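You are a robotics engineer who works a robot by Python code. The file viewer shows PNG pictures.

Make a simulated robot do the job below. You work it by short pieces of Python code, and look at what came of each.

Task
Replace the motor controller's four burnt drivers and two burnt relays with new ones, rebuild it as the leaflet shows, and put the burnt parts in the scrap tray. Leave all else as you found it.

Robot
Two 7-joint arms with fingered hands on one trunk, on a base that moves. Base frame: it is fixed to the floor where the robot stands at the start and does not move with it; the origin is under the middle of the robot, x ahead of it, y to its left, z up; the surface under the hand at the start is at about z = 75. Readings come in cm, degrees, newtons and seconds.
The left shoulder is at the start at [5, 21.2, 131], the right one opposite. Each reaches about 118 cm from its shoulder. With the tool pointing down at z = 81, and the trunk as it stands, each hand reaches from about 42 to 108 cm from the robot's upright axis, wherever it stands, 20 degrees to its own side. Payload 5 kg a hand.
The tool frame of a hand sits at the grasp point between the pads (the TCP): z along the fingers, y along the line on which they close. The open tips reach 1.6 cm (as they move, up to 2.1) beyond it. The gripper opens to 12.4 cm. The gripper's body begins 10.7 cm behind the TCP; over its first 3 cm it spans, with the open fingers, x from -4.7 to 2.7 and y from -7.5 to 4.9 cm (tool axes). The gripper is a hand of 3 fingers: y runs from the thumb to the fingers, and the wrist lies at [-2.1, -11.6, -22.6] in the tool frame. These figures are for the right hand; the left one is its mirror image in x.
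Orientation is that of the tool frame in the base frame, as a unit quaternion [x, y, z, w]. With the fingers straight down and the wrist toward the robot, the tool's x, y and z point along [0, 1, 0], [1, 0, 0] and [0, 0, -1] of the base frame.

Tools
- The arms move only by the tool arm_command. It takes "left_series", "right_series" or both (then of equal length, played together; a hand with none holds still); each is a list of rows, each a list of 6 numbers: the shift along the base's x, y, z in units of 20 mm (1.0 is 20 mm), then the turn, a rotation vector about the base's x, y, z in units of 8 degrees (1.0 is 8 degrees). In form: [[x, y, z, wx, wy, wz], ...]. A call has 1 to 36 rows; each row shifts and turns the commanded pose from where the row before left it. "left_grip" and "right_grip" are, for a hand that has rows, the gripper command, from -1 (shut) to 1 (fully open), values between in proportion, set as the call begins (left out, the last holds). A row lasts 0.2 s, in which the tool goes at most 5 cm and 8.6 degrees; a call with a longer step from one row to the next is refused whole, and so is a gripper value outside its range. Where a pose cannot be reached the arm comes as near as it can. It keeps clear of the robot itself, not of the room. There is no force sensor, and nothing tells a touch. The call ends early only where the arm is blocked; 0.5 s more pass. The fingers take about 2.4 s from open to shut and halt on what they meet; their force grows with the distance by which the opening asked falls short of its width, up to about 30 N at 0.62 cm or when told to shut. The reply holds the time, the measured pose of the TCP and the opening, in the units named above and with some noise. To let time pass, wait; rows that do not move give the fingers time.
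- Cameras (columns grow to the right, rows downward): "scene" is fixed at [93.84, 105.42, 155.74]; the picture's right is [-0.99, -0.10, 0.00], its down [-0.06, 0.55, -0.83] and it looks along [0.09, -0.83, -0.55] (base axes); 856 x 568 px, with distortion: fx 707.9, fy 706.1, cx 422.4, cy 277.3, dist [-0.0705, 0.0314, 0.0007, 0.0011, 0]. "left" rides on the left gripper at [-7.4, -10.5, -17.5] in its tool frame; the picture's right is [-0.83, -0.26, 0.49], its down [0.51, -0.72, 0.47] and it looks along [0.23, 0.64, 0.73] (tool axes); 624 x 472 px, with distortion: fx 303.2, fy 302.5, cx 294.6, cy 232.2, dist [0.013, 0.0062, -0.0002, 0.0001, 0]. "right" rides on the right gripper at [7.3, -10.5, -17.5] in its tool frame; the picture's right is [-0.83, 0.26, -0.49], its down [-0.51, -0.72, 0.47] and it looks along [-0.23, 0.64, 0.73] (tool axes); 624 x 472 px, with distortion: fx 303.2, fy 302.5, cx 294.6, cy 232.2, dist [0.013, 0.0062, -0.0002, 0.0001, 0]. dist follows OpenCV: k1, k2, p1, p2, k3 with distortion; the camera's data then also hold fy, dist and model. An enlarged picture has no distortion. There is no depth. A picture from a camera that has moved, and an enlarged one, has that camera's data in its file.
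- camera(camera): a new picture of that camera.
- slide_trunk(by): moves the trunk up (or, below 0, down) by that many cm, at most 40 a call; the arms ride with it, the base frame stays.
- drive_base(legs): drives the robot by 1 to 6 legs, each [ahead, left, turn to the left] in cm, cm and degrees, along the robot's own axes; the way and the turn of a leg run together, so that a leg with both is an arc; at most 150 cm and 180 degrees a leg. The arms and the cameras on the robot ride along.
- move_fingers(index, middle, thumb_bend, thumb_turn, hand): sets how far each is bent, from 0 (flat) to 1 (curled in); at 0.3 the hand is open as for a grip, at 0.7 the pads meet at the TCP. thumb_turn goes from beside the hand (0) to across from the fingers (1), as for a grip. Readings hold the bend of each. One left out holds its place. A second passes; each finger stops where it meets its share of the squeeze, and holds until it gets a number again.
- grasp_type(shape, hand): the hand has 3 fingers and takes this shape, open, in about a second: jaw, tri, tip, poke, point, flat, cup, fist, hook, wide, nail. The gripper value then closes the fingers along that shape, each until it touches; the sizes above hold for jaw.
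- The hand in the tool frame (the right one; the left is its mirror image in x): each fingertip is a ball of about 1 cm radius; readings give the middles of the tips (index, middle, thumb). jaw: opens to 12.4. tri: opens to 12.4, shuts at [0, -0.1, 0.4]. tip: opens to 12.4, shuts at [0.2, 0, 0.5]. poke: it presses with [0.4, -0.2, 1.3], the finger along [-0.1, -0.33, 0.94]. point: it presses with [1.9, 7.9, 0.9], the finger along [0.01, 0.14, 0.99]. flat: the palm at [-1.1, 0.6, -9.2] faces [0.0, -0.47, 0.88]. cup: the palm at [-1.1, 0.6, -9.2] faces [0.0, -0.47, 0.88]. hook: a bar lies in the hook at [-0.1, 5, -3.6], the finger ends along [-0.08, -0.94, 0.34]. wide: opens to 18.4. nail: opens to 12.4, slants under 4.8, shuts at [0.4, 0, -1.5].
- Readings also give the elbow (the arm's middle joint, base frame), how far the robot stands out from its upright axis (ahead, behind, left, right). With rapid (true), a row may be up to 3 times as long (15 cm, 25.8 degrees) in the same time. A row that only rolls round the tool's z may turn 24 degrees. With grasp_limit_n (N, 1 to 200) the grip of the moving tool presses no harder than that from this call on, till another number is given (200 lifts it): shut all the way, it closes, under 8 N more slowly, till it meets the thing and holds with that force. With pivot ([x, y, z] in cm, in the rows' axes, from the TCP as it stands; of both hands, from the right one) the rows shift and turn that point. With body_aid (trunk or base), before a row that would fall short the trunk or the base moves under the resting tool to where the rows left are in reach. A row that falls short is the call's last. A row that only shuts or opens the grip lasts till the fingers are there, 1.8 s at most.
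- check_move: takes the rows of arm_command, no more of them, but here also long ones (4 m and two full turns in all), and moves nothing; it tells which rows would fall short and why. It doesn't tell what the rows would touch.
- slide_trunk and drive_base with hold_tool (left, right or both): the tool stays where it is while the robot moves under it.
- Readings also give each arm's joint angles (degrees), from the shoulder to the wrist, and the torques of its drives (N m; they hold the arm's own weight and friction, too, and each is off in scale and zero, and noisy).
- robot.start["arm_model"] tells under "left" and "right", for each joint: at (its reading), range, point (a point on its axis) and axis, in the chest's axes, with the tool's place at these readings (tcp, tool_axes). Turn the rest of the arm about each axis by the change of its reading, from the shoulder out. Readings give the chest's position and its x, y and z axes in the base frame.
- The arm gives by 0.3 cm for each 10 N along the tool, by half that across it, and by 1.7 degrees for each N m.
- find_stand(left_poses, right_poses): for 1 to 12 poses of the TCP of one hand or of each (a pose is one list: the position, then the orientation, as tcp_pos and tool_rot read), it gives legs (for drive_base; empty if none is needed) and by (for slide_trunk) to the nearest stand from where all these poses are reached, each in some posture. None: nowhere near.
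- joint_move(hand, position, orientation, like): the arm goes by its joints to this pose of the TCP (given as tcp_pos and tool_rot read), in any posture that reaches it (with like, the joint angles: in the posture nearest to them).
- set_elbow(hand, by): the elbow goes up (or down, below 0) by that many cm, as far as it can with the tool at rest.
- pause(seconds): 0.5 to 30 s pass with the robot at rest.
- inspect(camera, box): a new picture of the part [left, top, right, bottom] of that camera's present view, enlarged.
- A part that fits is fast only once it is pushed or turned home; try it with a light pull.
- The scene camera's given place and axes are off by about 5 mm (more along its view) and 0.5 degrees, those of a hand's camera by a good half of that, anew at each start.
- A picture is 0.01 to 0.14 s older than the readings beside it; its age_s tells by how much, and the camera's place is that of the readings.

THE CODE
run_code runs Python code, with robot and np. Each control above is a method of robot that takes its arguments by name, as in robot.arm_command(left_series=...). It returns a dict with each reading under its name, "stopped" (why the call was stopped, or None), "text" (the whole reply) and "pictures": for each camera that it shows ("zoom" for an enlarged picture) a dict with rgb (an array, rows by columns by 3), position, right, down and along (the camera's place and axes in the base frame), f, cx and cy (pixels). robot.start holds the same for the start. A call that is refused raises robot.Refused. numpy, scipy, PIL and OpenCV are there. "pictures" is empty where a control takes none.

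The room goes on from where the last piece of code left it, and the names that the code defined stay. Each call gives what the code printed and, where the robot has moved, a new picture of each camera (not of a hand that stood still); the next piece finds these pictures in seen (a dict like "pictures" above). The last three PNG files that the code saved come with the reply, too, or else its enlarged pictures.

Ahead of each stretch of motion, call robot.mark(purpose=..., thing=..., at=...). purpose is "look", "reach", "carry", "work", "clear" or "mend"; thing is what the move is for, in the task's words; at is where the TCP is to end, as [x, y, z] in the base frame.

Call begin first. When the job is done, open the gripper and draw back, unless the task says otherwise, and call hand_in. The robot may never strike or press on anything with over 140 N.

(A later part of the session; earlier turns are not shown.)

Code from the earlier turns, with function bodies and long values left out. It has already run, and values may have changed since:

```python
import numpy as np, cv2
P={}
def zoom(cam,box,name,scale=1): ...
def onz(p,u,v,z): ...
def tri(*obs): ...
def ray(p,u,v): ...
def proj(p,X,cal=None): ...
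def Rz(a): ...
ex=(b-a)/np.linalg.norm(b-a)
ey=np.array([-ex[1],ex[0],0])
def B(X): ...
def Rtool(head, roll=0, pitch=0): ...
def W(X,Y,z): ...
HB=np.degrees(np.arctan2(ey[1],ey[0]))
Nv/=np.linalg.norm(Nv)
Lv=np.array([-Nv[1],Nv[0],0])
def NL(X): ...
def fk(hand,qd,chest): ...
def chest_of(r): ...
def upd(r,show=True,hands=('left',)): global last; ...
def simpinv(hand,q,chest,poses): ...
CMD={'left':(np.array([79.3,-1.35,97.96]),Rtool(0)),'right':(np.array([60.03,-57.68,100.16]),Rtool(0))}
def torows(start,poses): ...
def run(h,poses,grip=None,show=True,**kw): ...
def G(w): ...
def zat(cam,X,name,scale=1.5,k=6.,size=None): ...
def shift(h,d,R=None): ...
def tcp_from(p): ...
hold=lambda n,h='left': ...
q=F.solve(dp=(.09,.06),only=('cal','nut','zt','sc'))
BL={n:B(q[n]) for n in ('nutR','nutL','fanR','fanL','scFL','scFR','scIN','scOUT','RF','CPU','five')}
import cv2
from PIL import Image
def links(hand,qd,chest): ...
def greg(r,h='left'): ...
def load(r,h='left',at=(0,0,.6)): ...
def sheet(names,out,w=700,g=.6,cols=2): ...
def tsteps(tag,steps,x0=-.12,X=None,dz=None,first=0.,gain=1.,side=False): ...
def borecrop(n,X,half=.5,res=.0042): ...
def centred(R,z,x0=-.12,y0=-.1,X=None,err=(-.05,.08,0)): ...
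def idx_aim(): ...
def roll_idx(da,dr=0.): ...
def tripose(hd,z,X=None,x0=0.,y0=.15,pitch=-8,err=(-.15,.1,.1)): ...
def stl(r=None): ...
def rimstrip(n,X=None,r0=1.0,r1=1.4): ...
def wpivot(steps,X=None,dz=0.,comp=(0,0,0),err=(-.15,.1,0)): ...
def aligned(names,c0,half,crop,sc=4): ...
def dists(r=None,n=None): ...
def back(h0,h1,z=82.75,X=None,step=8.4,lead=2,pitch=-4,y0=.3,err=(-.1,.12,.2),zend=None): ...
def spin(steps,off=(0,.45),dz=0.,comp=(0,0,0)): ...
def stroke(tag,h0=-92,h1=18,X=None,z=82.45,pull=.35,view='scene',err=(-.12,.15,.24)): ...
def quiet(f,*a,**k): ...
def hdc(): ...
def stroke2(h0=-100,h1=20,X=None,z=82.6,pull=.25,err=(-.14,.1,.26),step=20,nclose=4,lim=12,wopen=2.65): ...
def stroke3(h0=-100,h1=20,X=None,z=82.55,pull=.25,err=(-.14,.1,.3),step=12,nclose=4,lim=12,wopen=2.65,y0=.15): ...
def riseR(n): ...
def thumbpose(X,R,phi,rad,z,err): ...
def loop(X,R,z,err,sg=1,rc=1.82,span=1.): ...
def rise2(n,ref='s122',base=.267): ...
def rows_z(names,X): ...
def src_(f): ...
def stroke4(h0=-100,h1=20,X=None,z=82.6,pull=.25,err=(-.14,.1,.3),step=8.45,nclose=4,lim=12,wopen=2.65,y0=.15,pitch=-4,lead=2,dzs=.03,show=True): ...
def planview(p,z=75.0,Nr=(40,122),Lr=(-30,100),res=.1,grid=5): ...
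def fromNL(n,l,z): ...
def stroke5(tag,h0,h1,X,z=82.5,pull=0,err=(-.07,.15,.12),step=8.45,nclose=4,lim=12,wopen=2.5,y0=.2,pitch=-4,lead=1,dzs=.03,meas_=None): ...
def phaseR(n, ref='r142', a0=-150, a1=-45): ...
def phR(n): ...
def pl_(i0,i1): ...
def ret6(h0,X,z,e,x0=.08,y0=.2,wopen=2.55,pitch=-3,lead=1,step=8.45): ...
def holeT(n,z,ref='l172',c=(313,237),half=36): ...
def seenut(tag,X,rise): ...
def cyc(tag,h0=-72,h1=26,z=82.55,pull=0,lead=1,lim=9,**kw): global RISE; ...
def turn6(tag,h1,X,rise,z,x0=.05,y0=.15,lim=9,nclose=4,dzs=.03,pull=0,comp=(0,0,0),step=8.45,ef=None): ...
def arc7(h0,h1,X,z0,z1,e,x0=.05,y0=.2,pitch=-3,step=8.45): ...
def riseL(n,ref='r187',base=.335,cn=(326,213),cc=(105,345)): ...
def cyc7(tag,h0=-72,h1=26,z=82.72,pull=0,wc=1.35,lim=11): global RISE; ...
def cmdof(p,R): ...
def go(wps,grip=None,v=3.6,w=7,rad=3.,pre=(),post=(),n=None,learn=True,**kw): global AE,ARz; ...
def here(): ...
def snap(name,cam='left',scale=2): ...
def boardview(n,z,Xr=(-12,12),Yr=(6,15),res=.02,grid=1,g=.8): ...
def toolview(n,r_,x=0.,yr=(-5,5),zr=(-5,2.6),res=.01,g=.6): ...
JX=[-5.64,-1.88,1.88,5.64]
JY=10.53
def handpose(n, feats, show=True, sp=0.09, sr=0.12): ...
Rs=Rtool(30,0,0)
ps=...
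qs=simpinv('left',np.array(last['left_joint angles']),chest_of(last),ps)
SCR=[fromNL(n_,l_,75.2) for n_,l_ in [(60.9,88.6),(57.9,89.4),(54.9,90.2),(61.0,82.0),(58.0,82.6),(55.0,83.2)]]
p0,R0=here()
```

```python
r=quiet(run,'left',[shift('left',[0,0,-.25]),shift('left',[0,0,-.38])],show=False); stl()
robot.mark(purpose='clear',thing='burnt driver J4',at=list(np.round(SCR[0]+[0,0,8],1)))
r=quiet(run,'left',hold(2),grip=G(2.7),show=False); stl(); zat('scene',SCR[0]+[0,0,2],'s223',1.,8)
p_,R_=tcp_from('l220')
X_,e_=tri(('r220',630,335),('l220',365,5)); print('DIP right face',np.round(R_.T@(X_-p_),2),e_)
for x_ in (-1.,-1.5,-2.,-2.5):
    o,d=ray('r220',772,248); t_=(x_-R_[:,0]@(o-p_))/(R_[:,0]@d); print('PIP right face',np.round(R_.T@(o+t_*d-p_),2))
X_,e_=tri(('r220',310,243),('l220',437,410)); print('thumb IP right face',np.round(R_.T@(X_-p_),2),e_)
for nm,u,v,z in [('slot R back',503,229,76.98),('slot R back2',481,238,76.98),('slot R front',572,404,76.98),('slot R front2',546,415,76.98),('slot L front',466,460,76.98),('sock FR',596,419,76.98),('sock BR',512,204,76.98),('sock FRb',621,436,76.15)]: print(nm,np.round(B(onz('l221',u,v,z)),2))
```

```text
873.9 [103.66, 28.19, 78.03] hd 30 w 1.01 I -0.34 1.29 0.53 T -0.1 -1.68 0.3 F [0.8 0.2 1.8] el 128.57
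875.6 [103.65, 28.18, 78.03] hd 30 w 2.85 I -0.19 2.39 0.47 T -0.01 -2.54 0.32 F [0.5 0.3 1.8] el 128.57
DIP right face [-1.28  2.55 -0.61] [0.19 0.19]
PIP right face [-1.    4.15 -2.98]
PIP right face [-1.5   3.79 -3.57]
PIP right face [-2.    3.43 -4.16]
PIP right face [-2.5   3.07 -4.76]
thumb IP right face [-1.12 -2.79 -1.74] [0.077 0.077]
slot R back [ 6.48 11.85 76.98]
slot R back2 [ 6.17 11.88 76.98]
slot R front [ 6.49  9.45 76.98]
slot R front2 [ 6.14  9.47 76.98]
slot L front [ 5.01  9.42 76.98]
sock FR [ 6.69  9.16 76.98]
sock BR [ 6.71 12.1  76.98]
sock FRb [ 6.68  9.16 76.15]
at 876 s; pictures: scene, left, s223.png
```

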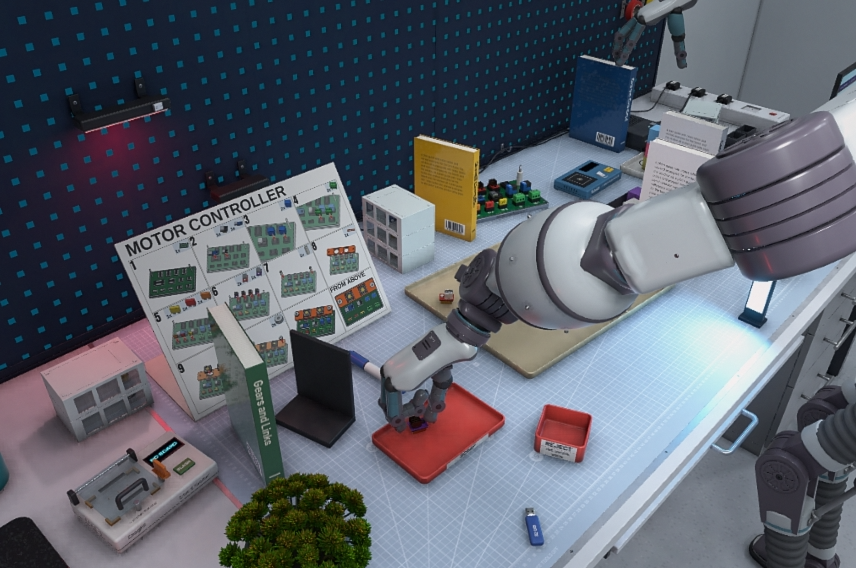

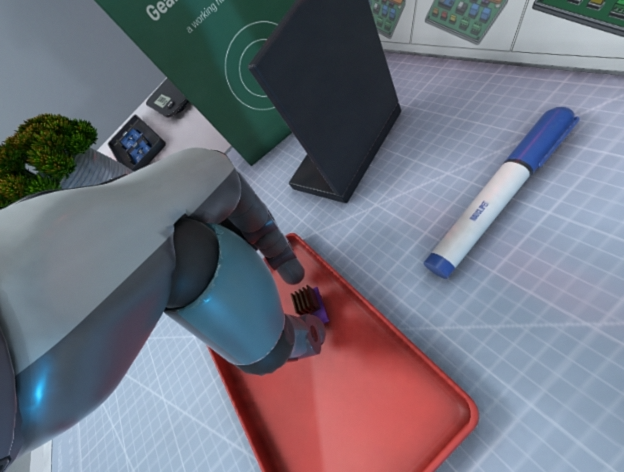

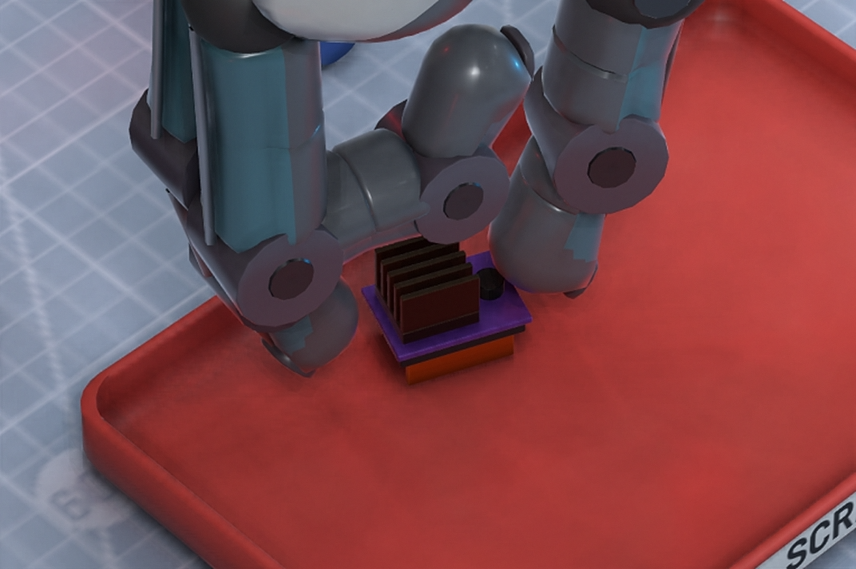

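```python
for nm,u,v,z in [('OUT BL',757,861,78.6),('OUT BR',838,829,78.6),('IN BL',630,911,78.6),('IN BR',708,879,78.6),('scOUT',800,869,78.67)]: print(nm,np.round(B(onz('f210',u,v,z)),2))
Image.fromarray(np.hstack([boardview('f202',78.62,(1,11),(-1,8),.0167),boardview('f202',79.0,(1,11),(-1,8),.0167)])).save('bv.png')
```

```text
OUT BL [ 6.78  2.14 78.6 ]
OUT BR [ 9.38  2.14 78.6 ]
IN BL [ 2.31  2.17 78.6 ]
IN BR [ 5.13  2.18 78.6 ]
scOUT [ 7.9   1.6  78.67]
at 876 s; pictures: bv.png
```

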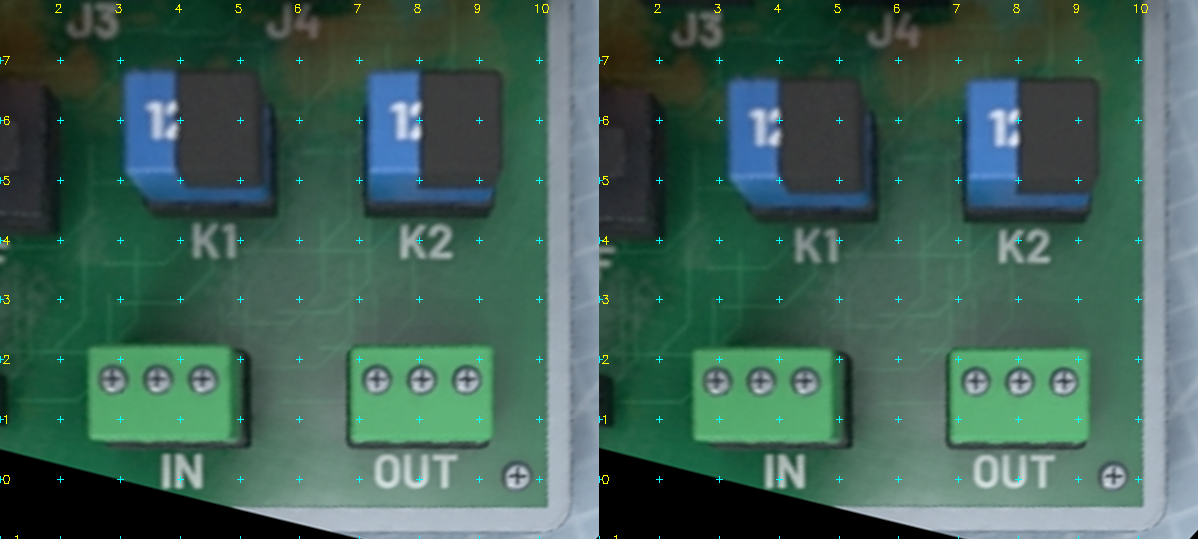

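```python
KX=[4.15,8.16]; KY=5.85
def pinchpose(Xb,Yb,z,dh=0.,pitch=0.,roll=0.,px=-.13,py=0.):
    R=Rtool(HB+dh,roll,pitch); p=W(Xb,Yb,z); o=R@np.array([px,py,.75]); return p-np.array([o[0],o[1],0]),R
p0,R0=here(); tg=pinchpose(7.85,KY,82.,8,-3)
robot.mark(purpose='reach',thing='burnt relay K2',at=list(np.round(pinchpose(7.85,KY,79.3,8,-3)[0],1)))
r=go([(p0+[0,0,8],R0),(fromNL(82,32,87),Rtool(-35,0,0)),(tg[0]+[0,0,4],tg[1]),tg],grip=G(2.35),v=4.4,rad=5)
zat('left',W(8,5.5,78),'l224',1.5,4); zat('right',W(8,7,79),'r224',1.2,7)
```

```text
rows 24 clear (np.float64(4.1), 'bookend') row 2 q [ 102.   26. -109.   82.   43.  -46.   73.]
   err [-0.03  0.39 -0.53] [0.14 0.15 0.35]
880.9 [86.53, -52.94, 81.84] hd -50 w 2.18 I -0.19 2.05 0.55 T -0.03 -2.27 0.4 F [-0.4 -0.   1.1] el 122.58
at 881 s; pictures: scene, left, l224.png, r224.png
```

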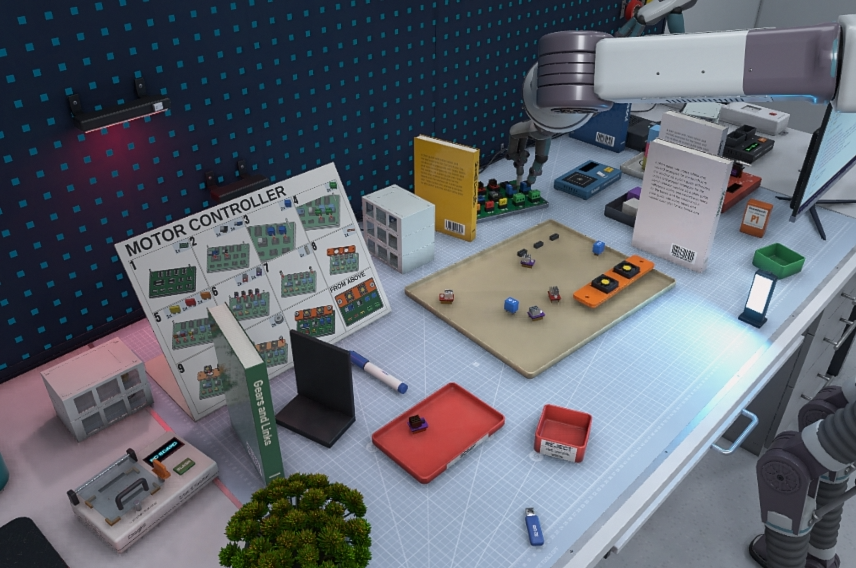

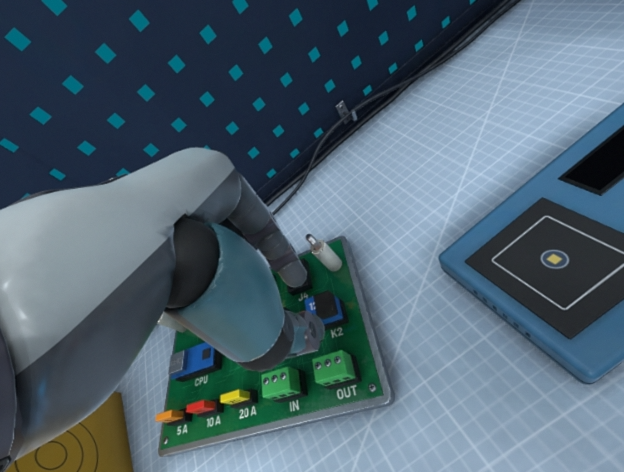

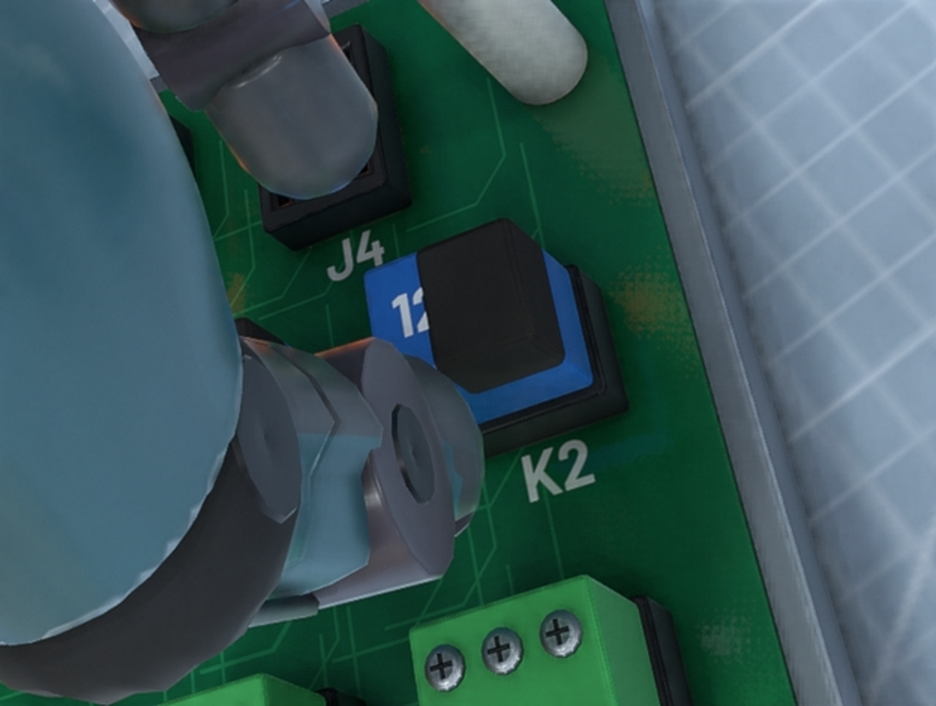

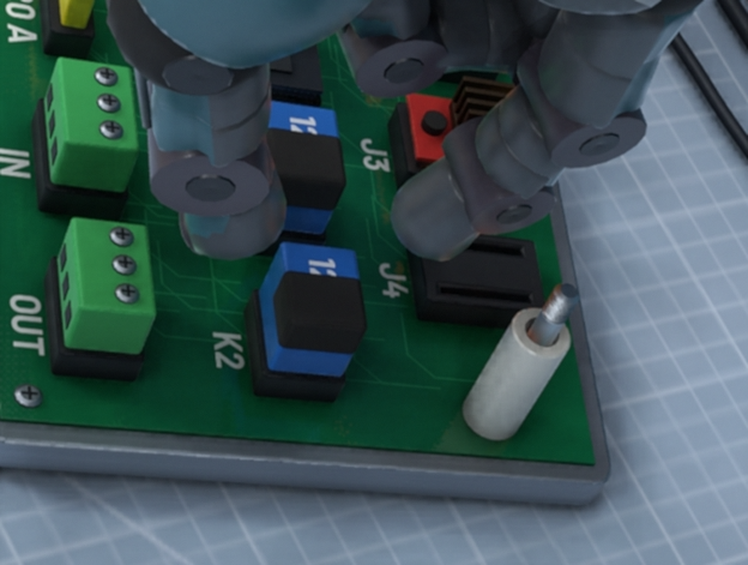

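```python
pt,Rt_=handpose('l224',[(BL['scOUT'],(502,650)),((7.11,6.66,79),(365,273)),((6.72,9.05,76.15),(410,203))]); AE=pt-CMD['left'][0]; print(AE)
print('K2 sock FR',np.round(B(onz('l224',628,409,76.15)+pt-tcp_from('l224')[0]),2))
r=go([pinchpose(7.85,KY+.03,79.3,8,-3)],v=1.2); print(B(np.array(r['left_tcp_pos'])))
zat('left',W(8,5.5,78),'l225',1.3,4); zat('right',W(8,7,79),'r225',1.3,7)
```

```text
corr [ 0.03  0.02  0.02  0.02 -0.    0.04] rms cm 0.017 TCP board [ 7.8   5.46 81.95]
[-0.183  0.437 -0.42 ]
K2 sock FR [ 9.35  4.89 76.17]
rows 4 clear (np.float64(11.7), 'wbook') row 3 q [  99.   24. -110.   78.   41.  -43.   73.]
   err [-0.08  0.2  -0.46] [0.14 0.15 0.48]
882.1 [86.74, -53.4, 79.26] hd -50 w 2.18 I -0.19 2.05 0.55 T -0.03 -2.27 0.4 F [ 0.4 -0.3 -0.4] el 121.2
[ 7.757  6.077 79.26 ]
at 882 s; pictures: scene, left, l225.png, r225.png
```

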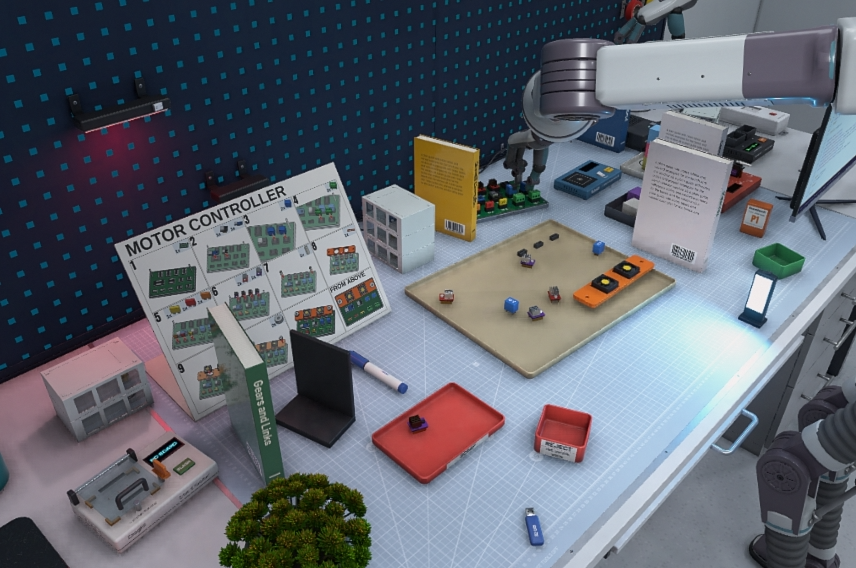

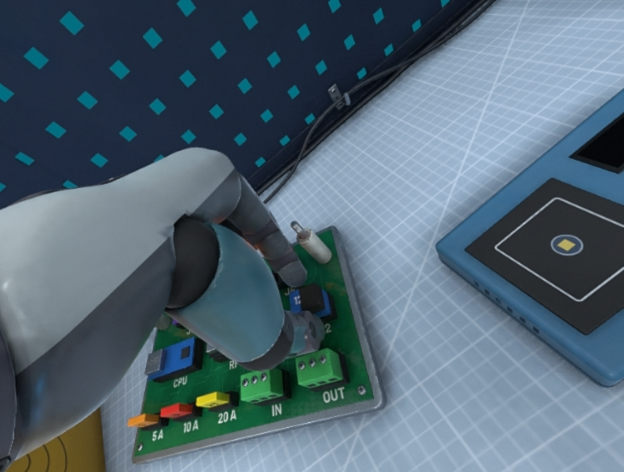

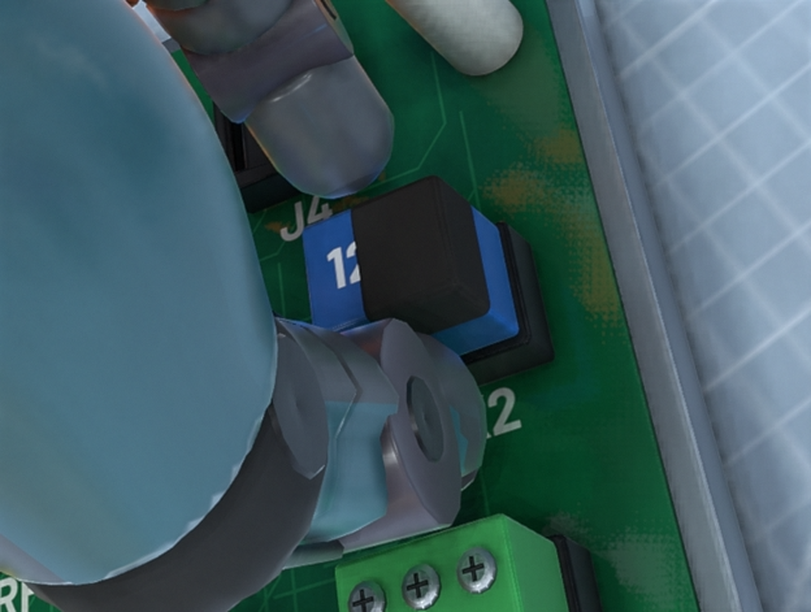

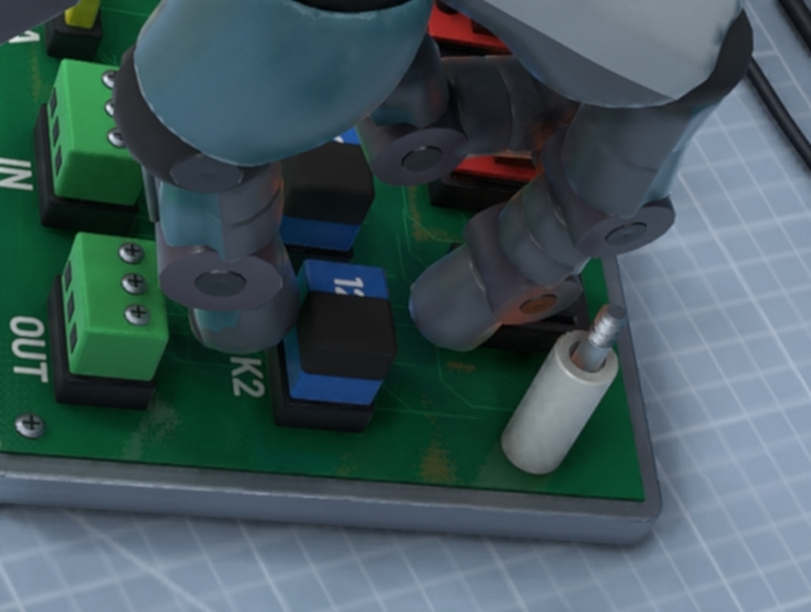

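```python
robot.mark(purpose='work',thing='burnt relay K2',at=list(np.round(W(7.8,5.9,81.3),1)))
s_=shift('left',-.1*ey+.08*ex)
r=quiet(run,'left',[s_]*4,grip=-1,grasp_limit_n=22,show=False); stl(); zat('left',W(8,5.5,78),'l226',1.3,4)
f=load(r)[0]; assert r['left_grip_width']>.8 and abs(f[0])<7
d_=-.03*f[1]*ey
r=quiet(run,'left',[shift('left',d_+[0,0,z_]) for z_ in (.3,.8,1.4,2.)],show=False); stl()
zat('left',W(8,5.5,79),'l227',1.3,4); zat('right',W(8,7,79),'r227',1.3,7)
```

```text
883.4 [86.81, -53.3, 79.3] hd -50 w 1.05 I -0.34 1.34 0.5 T -0.01 -1.72 0.27 F [ 0.1  0.7 -1.2] el 121.11
884.9 [86.76, -53.25, 81.19] hd -50 w 1.0 I -0.34 1.42 0.52 T -0.01 -1.72 0.27 F [-0.1  0.   0.3] el 122.42
at 885 s; pictures: scene, left, l226.png, l227.png, r227.png
```

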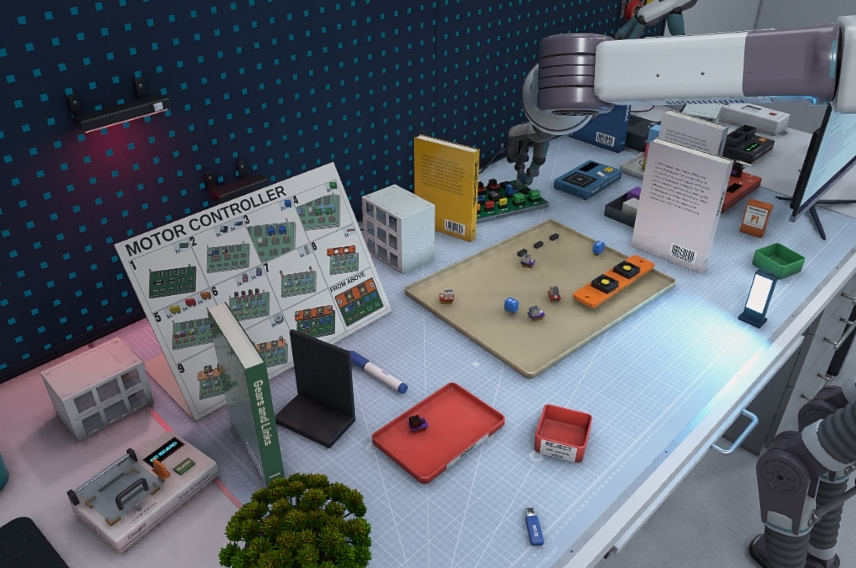

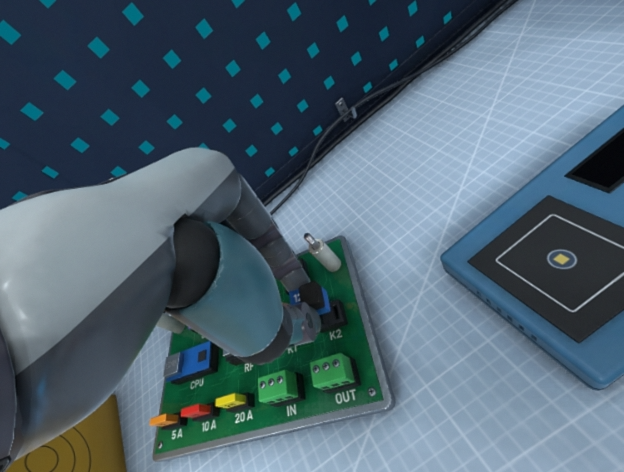

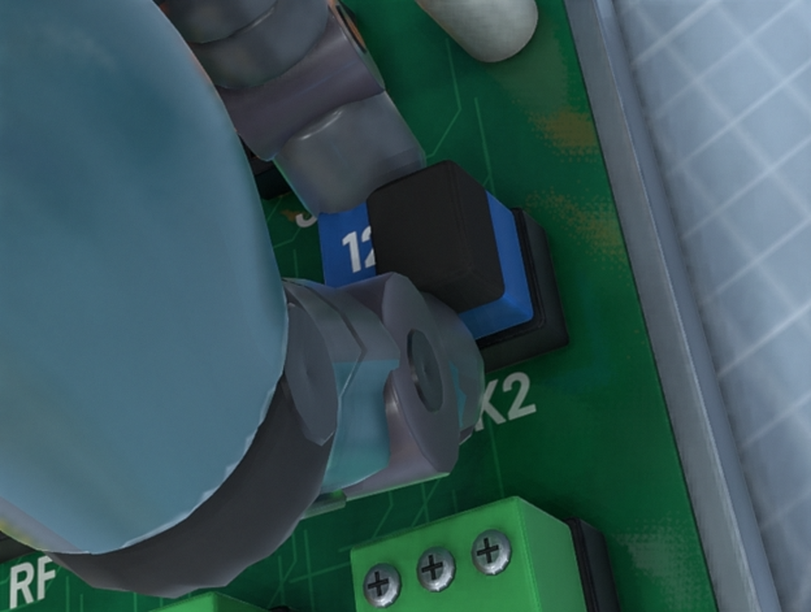

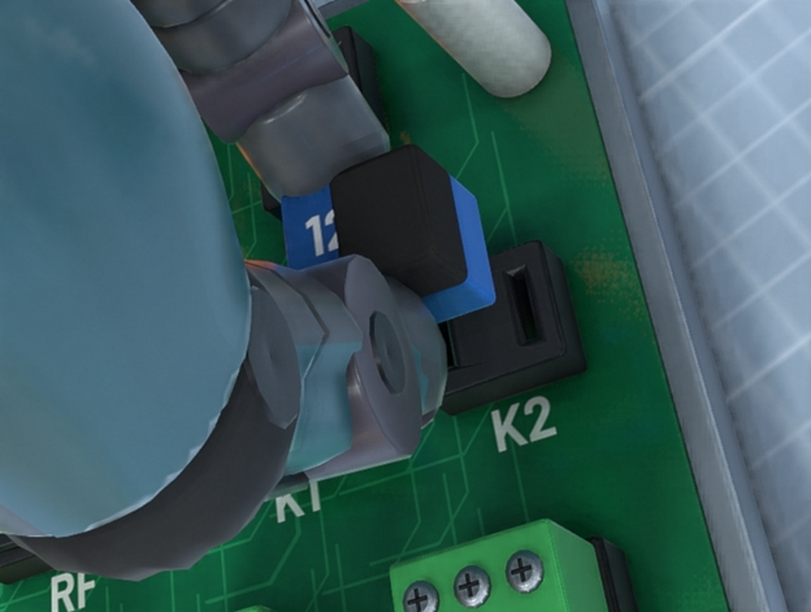

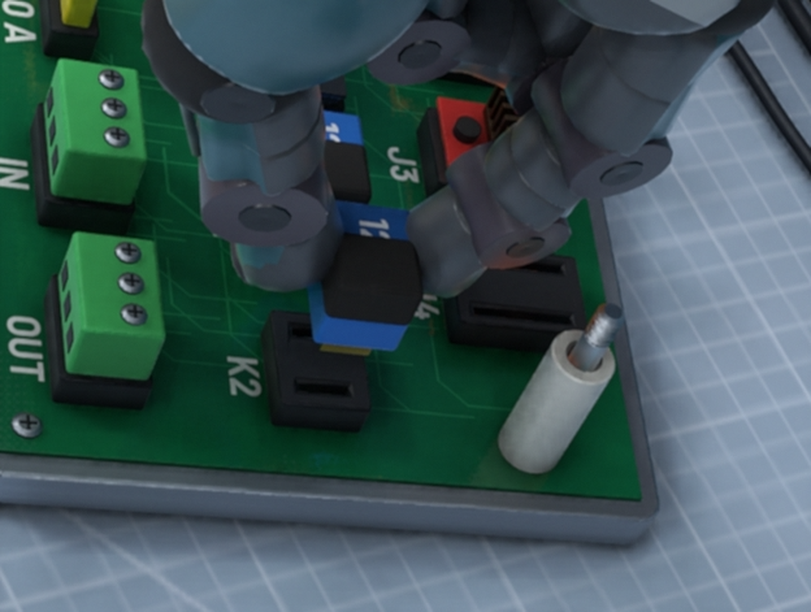

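```python
def toscrap(k,name,drop,pitch=0.,hd=30):
    p0,R0=here(); Rs=Rtool(hd,0,pitch); S=SCR[k]
    robot.mark(purpose='carry',thing=name,at=list(np.round(S+[0,0,drop],1)))
    r=go([(p0+[0,0,5],R0),(fromNL(84,30,87),Rtool(-40,0,pitch)),(S+[0,0,10]-2*Lv-Nv,Rs),(S+[0,0,drop+.12],Rs)],v=4.4,rad=5)
    dz=S[2]+drop+.05-r['left_tcp_pos'][2]
    robot.mark(purpose='clear',thing=name,at=list(np.round(S+[0,0,8],1)))
    assert r['left_grip_width']>.6,'lost'
    if dz<-.22: quiet(run,'left',[shift('left',[0,0,dz])],show=False)
    r=quiet(run,'left',hold(2),grip=G(2.6),show=False); stl(); zat('scene',S+[0,0,2],'s_scrap%d'%k,1.,7); return r
AE=np.array([0.02,.2,-.42])
r=toscrap(1,'burnt relay K2',2.95,-3)
print(q)
```

```text
rows 24 clear (np.float64(6.1), 'wbook') row 5 q [  98.   96. -120.  106.   28.  -57.  115.]
   err [-0.16  0.34 -0.32] [ 0.14 -0.07  0.24]
890.2 [101.76, 31.02, 78.37] hd 30 w 1.0 I -0.34 1.42 0.52 T -0.01 -1.72 0.27 F [ 1.4 -0.5 -0.9] el 129.66
891.9 [101.79, 30.87, 78.41] hd 30 w 2.56 I -0.19 2.38 0.53 T 0.04 -2.42 0.39 F [1.1 0.2 1.2] el 129.85
{'cal_right': array([-0.063,  0.11 ,  0.037, -0.072,  0.001,  0.04 ]), 'cal_left': array([-0.211, -0.132, -0.087, -0.133, -0.025, -0.026]), 'cal_scene': array([-0.19 ,  0.444,  0.298,  0.167,  0.359,  0.134]), 'zt': np.float64(75.14421079759687), 'pw': np.float64(1.9693228044523794), 'pl': np.float64(2.778526683274499), 'ph': np.float64(1.053929812621617), 'sw': np.float64(1.4625425676964574), 'sl': np.float64(1.577948288328806), 'sy': np.float64(0.39546546604050653), 'sh': np.float64(2.304064722943304), 'ty': np.float64(-0.9039435272095643), 'th': np.float64(1.3870761088691872), 'px': np.float64(0.7674579176015678), 'pinl': np.float64(2.209018145911588), 'rw': np.float64(2.1213706367983516), 'rd': np.float64(1.648814975507741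), 'rh': np.float64(2.6284660424309574), 'rb': np.float64(0.6913833680495306), 'rpx': np.float64(0.7532108769463752), 'rpl': np.float64(0.9608673723144041), 'R2': array([  81.017,   -9.556, -166.629]), 'P1': array([ 84.666,  -3.024, -62.901]), 'P2': array([  85.972,  -21.352, -104.393]), 'Ka': array([  89.342,   -4.359, -216.279]), 'nutR': array([ 88.877, -58.402,  81.903]), 'fanR': array([ 93.409, -55.067,  81.382]), 'scIN': array([ 88.229, -47.814,  78.675]), 'scFL': array([ 98.1  , -38.461,  76.161]), 'five': array([ 97.269, -40.485,  77.772]), 'RF': array([ 94.294, -48.53 ,  78.089]), 'CPU': array([ 99.766, -44.411,  78.119]), 'R1': array([101.815,  -6.531,  92.684]), 'Kb': array([  70.83 ,  -27.697, -124.981]), 'nutL': array([103.975, -47.191,  81.904]), 'fanL': array([ 99.467, -50.555,  81.382]), 'scFR': array([ 82.221, -50.274,  76.158]), 'scOUT': array([ 84.708, -50.429,  78.674]), 'dpleft_6886_-865_11534': array([-0.012,  0.073, -0.028,  0.014, -0.015, -0.069]), 'dpright_4945_-5037_11775': array([-0.038, -0.006, -0.001, -0.006,  0.023,  0.004]), 'dpleft_7295_484_12038': array([-0.005, -0.026,  0.004, -0.007,  0.015,  0.05 ]), 'dpright_5968_-2473_12465': array([ 0.04 ,  0.021,  0.021,  0.013, -0.033,  0.006]), 'dpleft_7829_-4346_12029': array([ 0.013, -0.012,  0.008, -0.006, -0.005,  0.012]), 'dpright_4873_-5692_12438': array([-0.008, -0.005, -0.017, -0.011,  0.008, -0.007]), 'dpleft_8385_-4693_10391': array([ 0.027, -0.032,  0.006, -0.006, -0.005,  0.002]), 'dpleft_8377_-4654_9989': array([-0.011, -0.1  ,  0.018, -0.015,  0.002, -0.   ]), 'dpleft_8364_-4661_10001': array([ 0.055,  0.014, -0.004,  0.002, -0.009,  0.002]), 'dpleft_7663_-6163_9984': array([-0.001,  0.022, -0.005,  0.004,  0.   , -0.   ]), 'dpleft_7677_-5414_10262': array([-0.034,  0.035, -0.006,  0.007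,  0.006, -0.002]), 'dpleft_7722_-5415_9774': array([-0.057, -0.056,  0.009, -0.009,  0.008, -0.002]), 'dpleft_8254_-4710_10263': array([-0.084,  0.07 , -0.011,  0.013,  0.014, -0.004]), 'dpleft_8267_-4814_10042': array([ 0.019, -0.   , -0.   , -0.   , -0.003,  0.001]), 'dpleft_8189_-6833_10041': array([ 0.049, -0.045,  0.01 , -0.008, -0.008,  0.002])}
at 892 s; pictures: scene, left, s_scrap1.png
```

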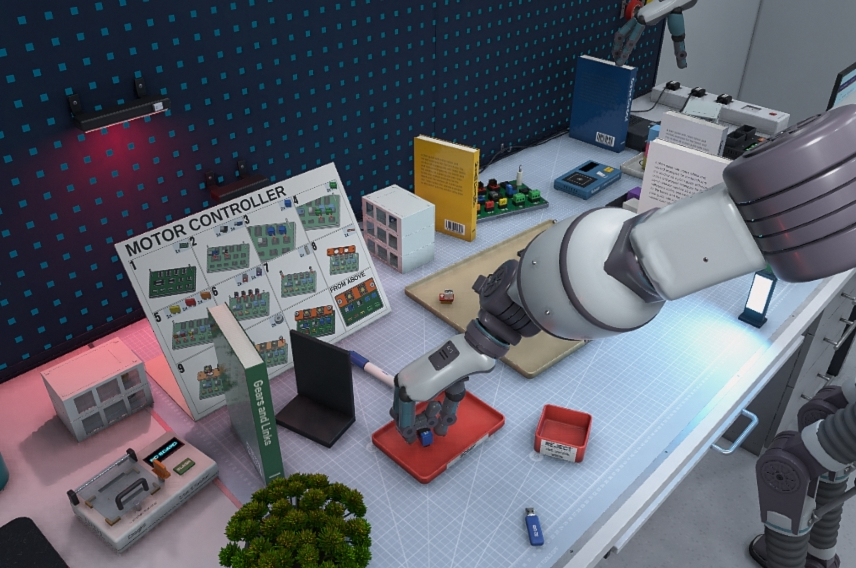

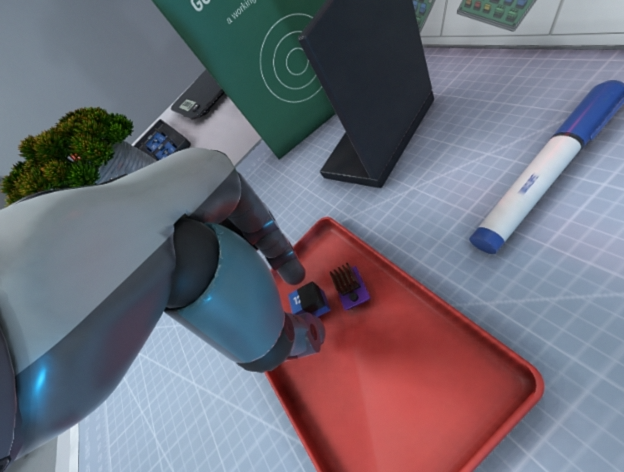

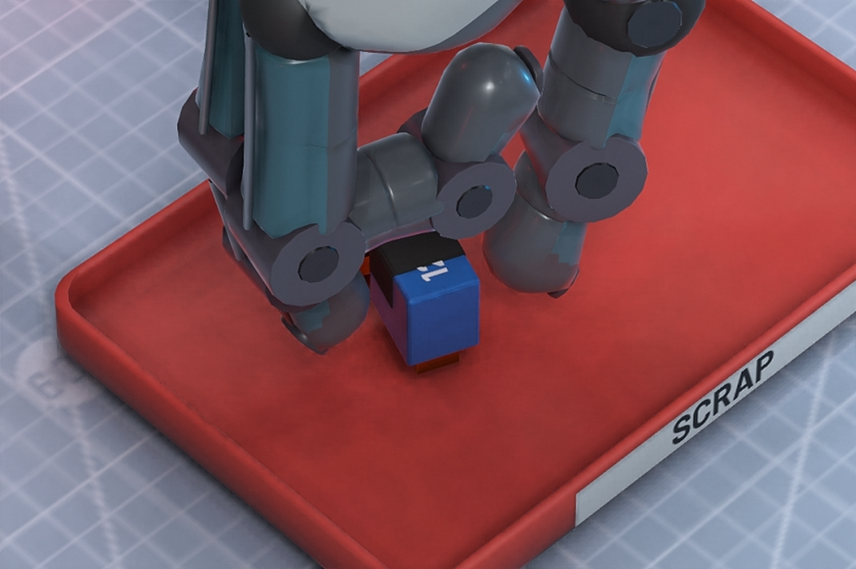

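```python
def partpose(qp,Xp,Yp,z,dh=0.,pitch=0.,roll=0.,px=-.15):
    R=Rtool(qp[2]+90+dh,roll,pitch); p=np.array([qp[0],qp[1],z])+Rz(qp[2])@np.array([Xp,Yp,0]); o=R@np.array([px,0,.75]); return p-np.array([o[0],o[1],0]),R
p0,R0=here(); tg=partpose(q['Ka'],-.15,0,80.7,6,-3)
wps=[(p0+[0,0,6],R0),((p0+tg[0])/2+[0,0,7],Rtool(-48,0,-3)),(tg[0]+[0,0,4],tg[1]),tg]
ps=go(wps,v=4.4,w=8,rad=4,dry=True); print(robot.check_move(left_series=torows(CMD['left'],ps))['text'])
qs=simpinv('left',np.array(last['left_joint angles']),chest_of(last),ps); print(np.round(qs[::3])); print([np.round(NL(fk('left',q_,chest_of(last))[2][3])) for q_ in qs[::3]])
```

```text
rows 22 clear (np.float64(6.1), 'bookend') row 3 q [ 77.  76. -85.  97. 123. -49. -82.]
every row is in reach
left fingertips at the last pose, as now bent (base frame): [[88.4, -6.4, 80.3], [91.2, -4.5, 86.5], [90.9, -2.4, 80.2]]
[[  96.   98. -115.  108.   30.  -58.  113.]
 [  97.  103. -111.  114.   29.  -52.   97.]
 [  94.  104. -108.  116.   30.  -37.   78.]
 [  87.  103. -101.  115.   44.  -23.   49.]
 [  74.   98.  -87.  112.   86.  -17.   -7.]
 [  77.   92.  -86.  108.  115.  -28.  -50.]
 [  79.   83.  -85.  102.  122.  -43.  -71.]
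 [  77.   76.  -85.   97.  123.  -49.  -82.]]
[array([ 17.,  83., 130.]), array([ 13.,  83., 131.]), array([ 13.,  83., 132.]), array([ 15.,  83., 133.]), array([ 19.,  83., 133.]), array([ 23.,  83., 130.]), array([ 29.,  82., 126.]), array([ 34.,  80., 123.])]
at 892 s; pictures: scene
```

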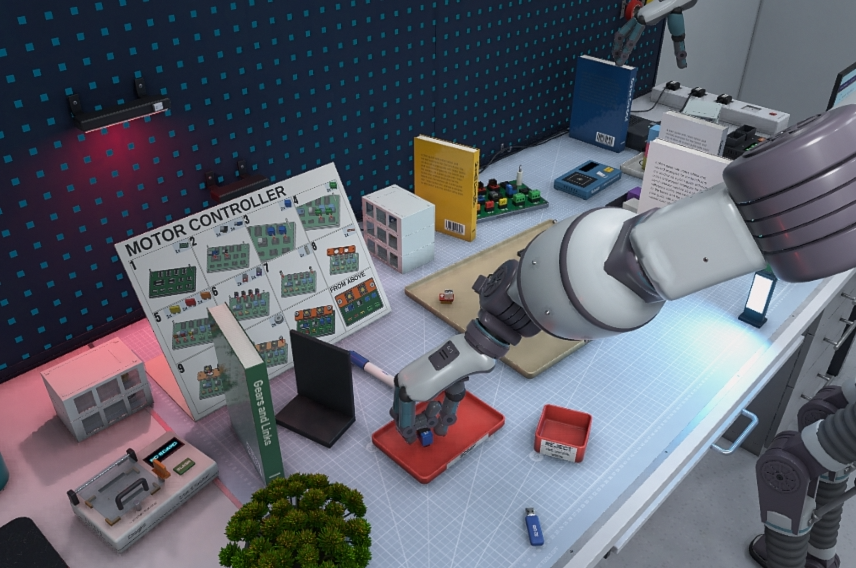

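```python
robot.mark(purpose='reach',thing='new relay for K2',at=list(np.round(partpose(q['Ka'],-.15,0,78.07,6,-3)[0],1)))
r=go(wps,v=4.4,w=8,rad=4,grip=G(2.6))
Xk=np.array([q['Ka'][0],q['Ka'][1],77.]); zat('left',Xk,'l230',1.5,6); zat('scene',Xk+[0,0,1.5],'s230',1.,9)
```

```text
rows 22 clear (np.float64(6.1), 'bookend') row 3 q [ 77.  76. -85.  97. 123. -49. -82.]
   err [-0.1   0.32 -0.35] [ 0.26 -0.05  0.42]
896.8 [89.62, -4.47, 80.7] hd -120 w 2.56 I -0.19 2.38 0.53 T 0.04 -2.42 0.39 F [-0.7  0.   1.5] el 123.44
at 897 s; pictures: scene, left, l230.png, s230.png
```

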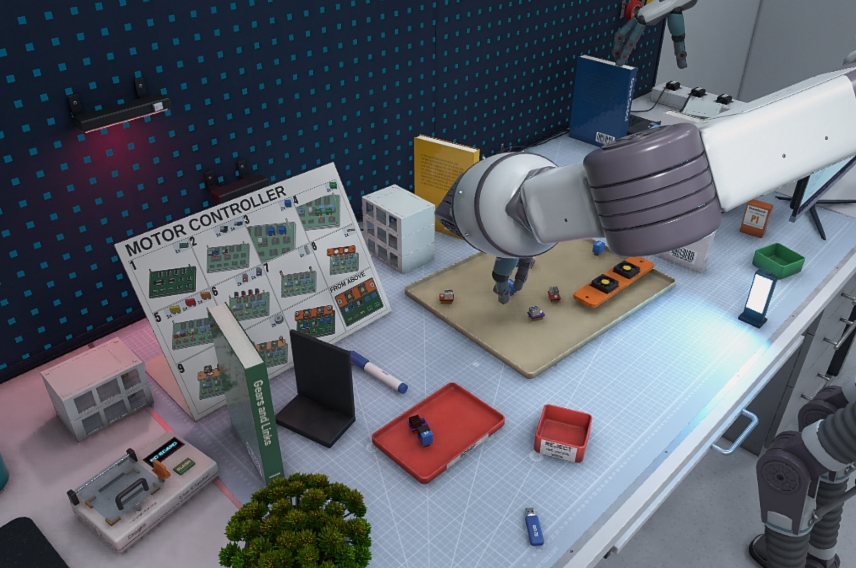

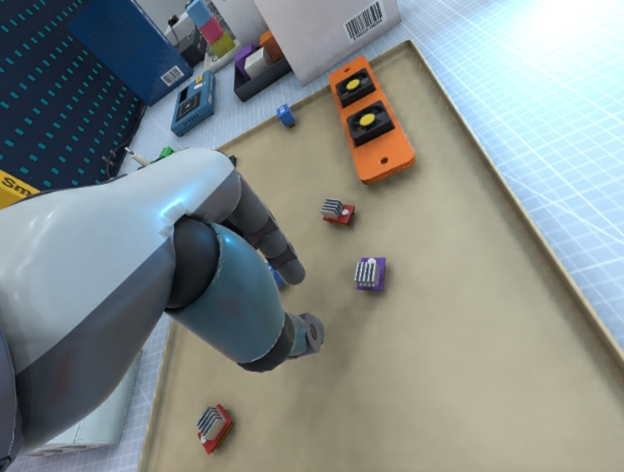

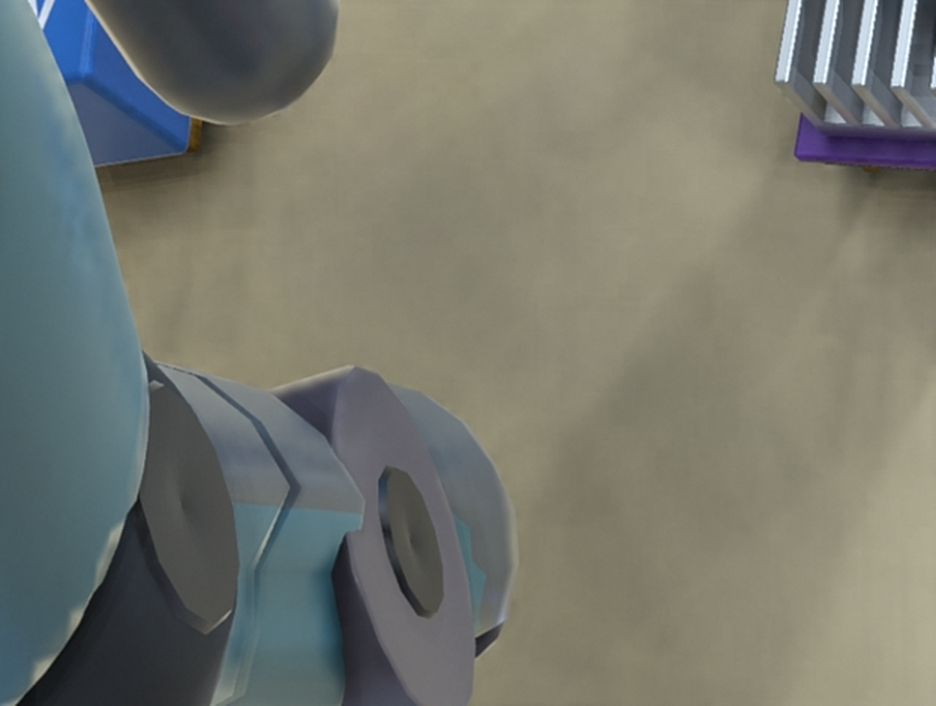

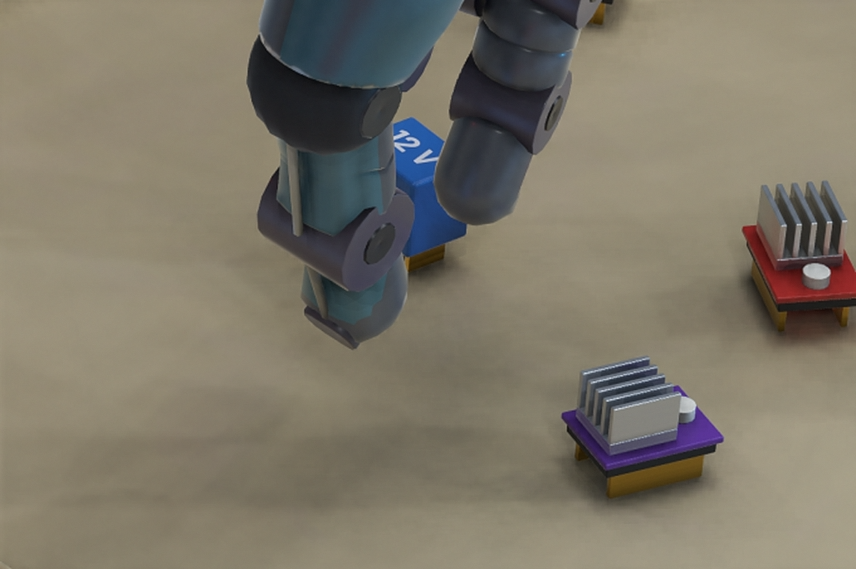

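```python
for k_ in ('Ka','P1','R2','P2','R1','Kb'): print(k_,np.round(proj('scene0',np.array([q[k_][0],q[k_][1],76.8]))[0],1))
print('top corner',tri(('s230',413,180),('l230',82,78)))
print([np.round(onz('s230',u,v,77.77),2) for u,v in [(413,180),(412,118)]])
zoom('scene',[430,250,590,340],'s231',1.3); snap('f231')
im=P['scene0']['rgb'][250:340,430:590]; Image.fromarray(cv2.resize(im,None,fx=6,fy=6,interpolation=cv2.INTER_CUBIC)).save('old.png')
```

```text
Ka [511.3 305.1]
P1 [536.4 310.8]
R2 [554.4 292.2]
P2 [528.  258.8]
R1 [446.6 294.5]
Kb [598.4 247.3]
top corner (array([89.56 , -9.036, 78.012]), array([0.067, 0.067]))
[array([89.61, -9.42, 77.77]), array([ 89.65, -11.87,  77.77])]
at 897 s; pictures: s231.png, f231.png, old.png
```

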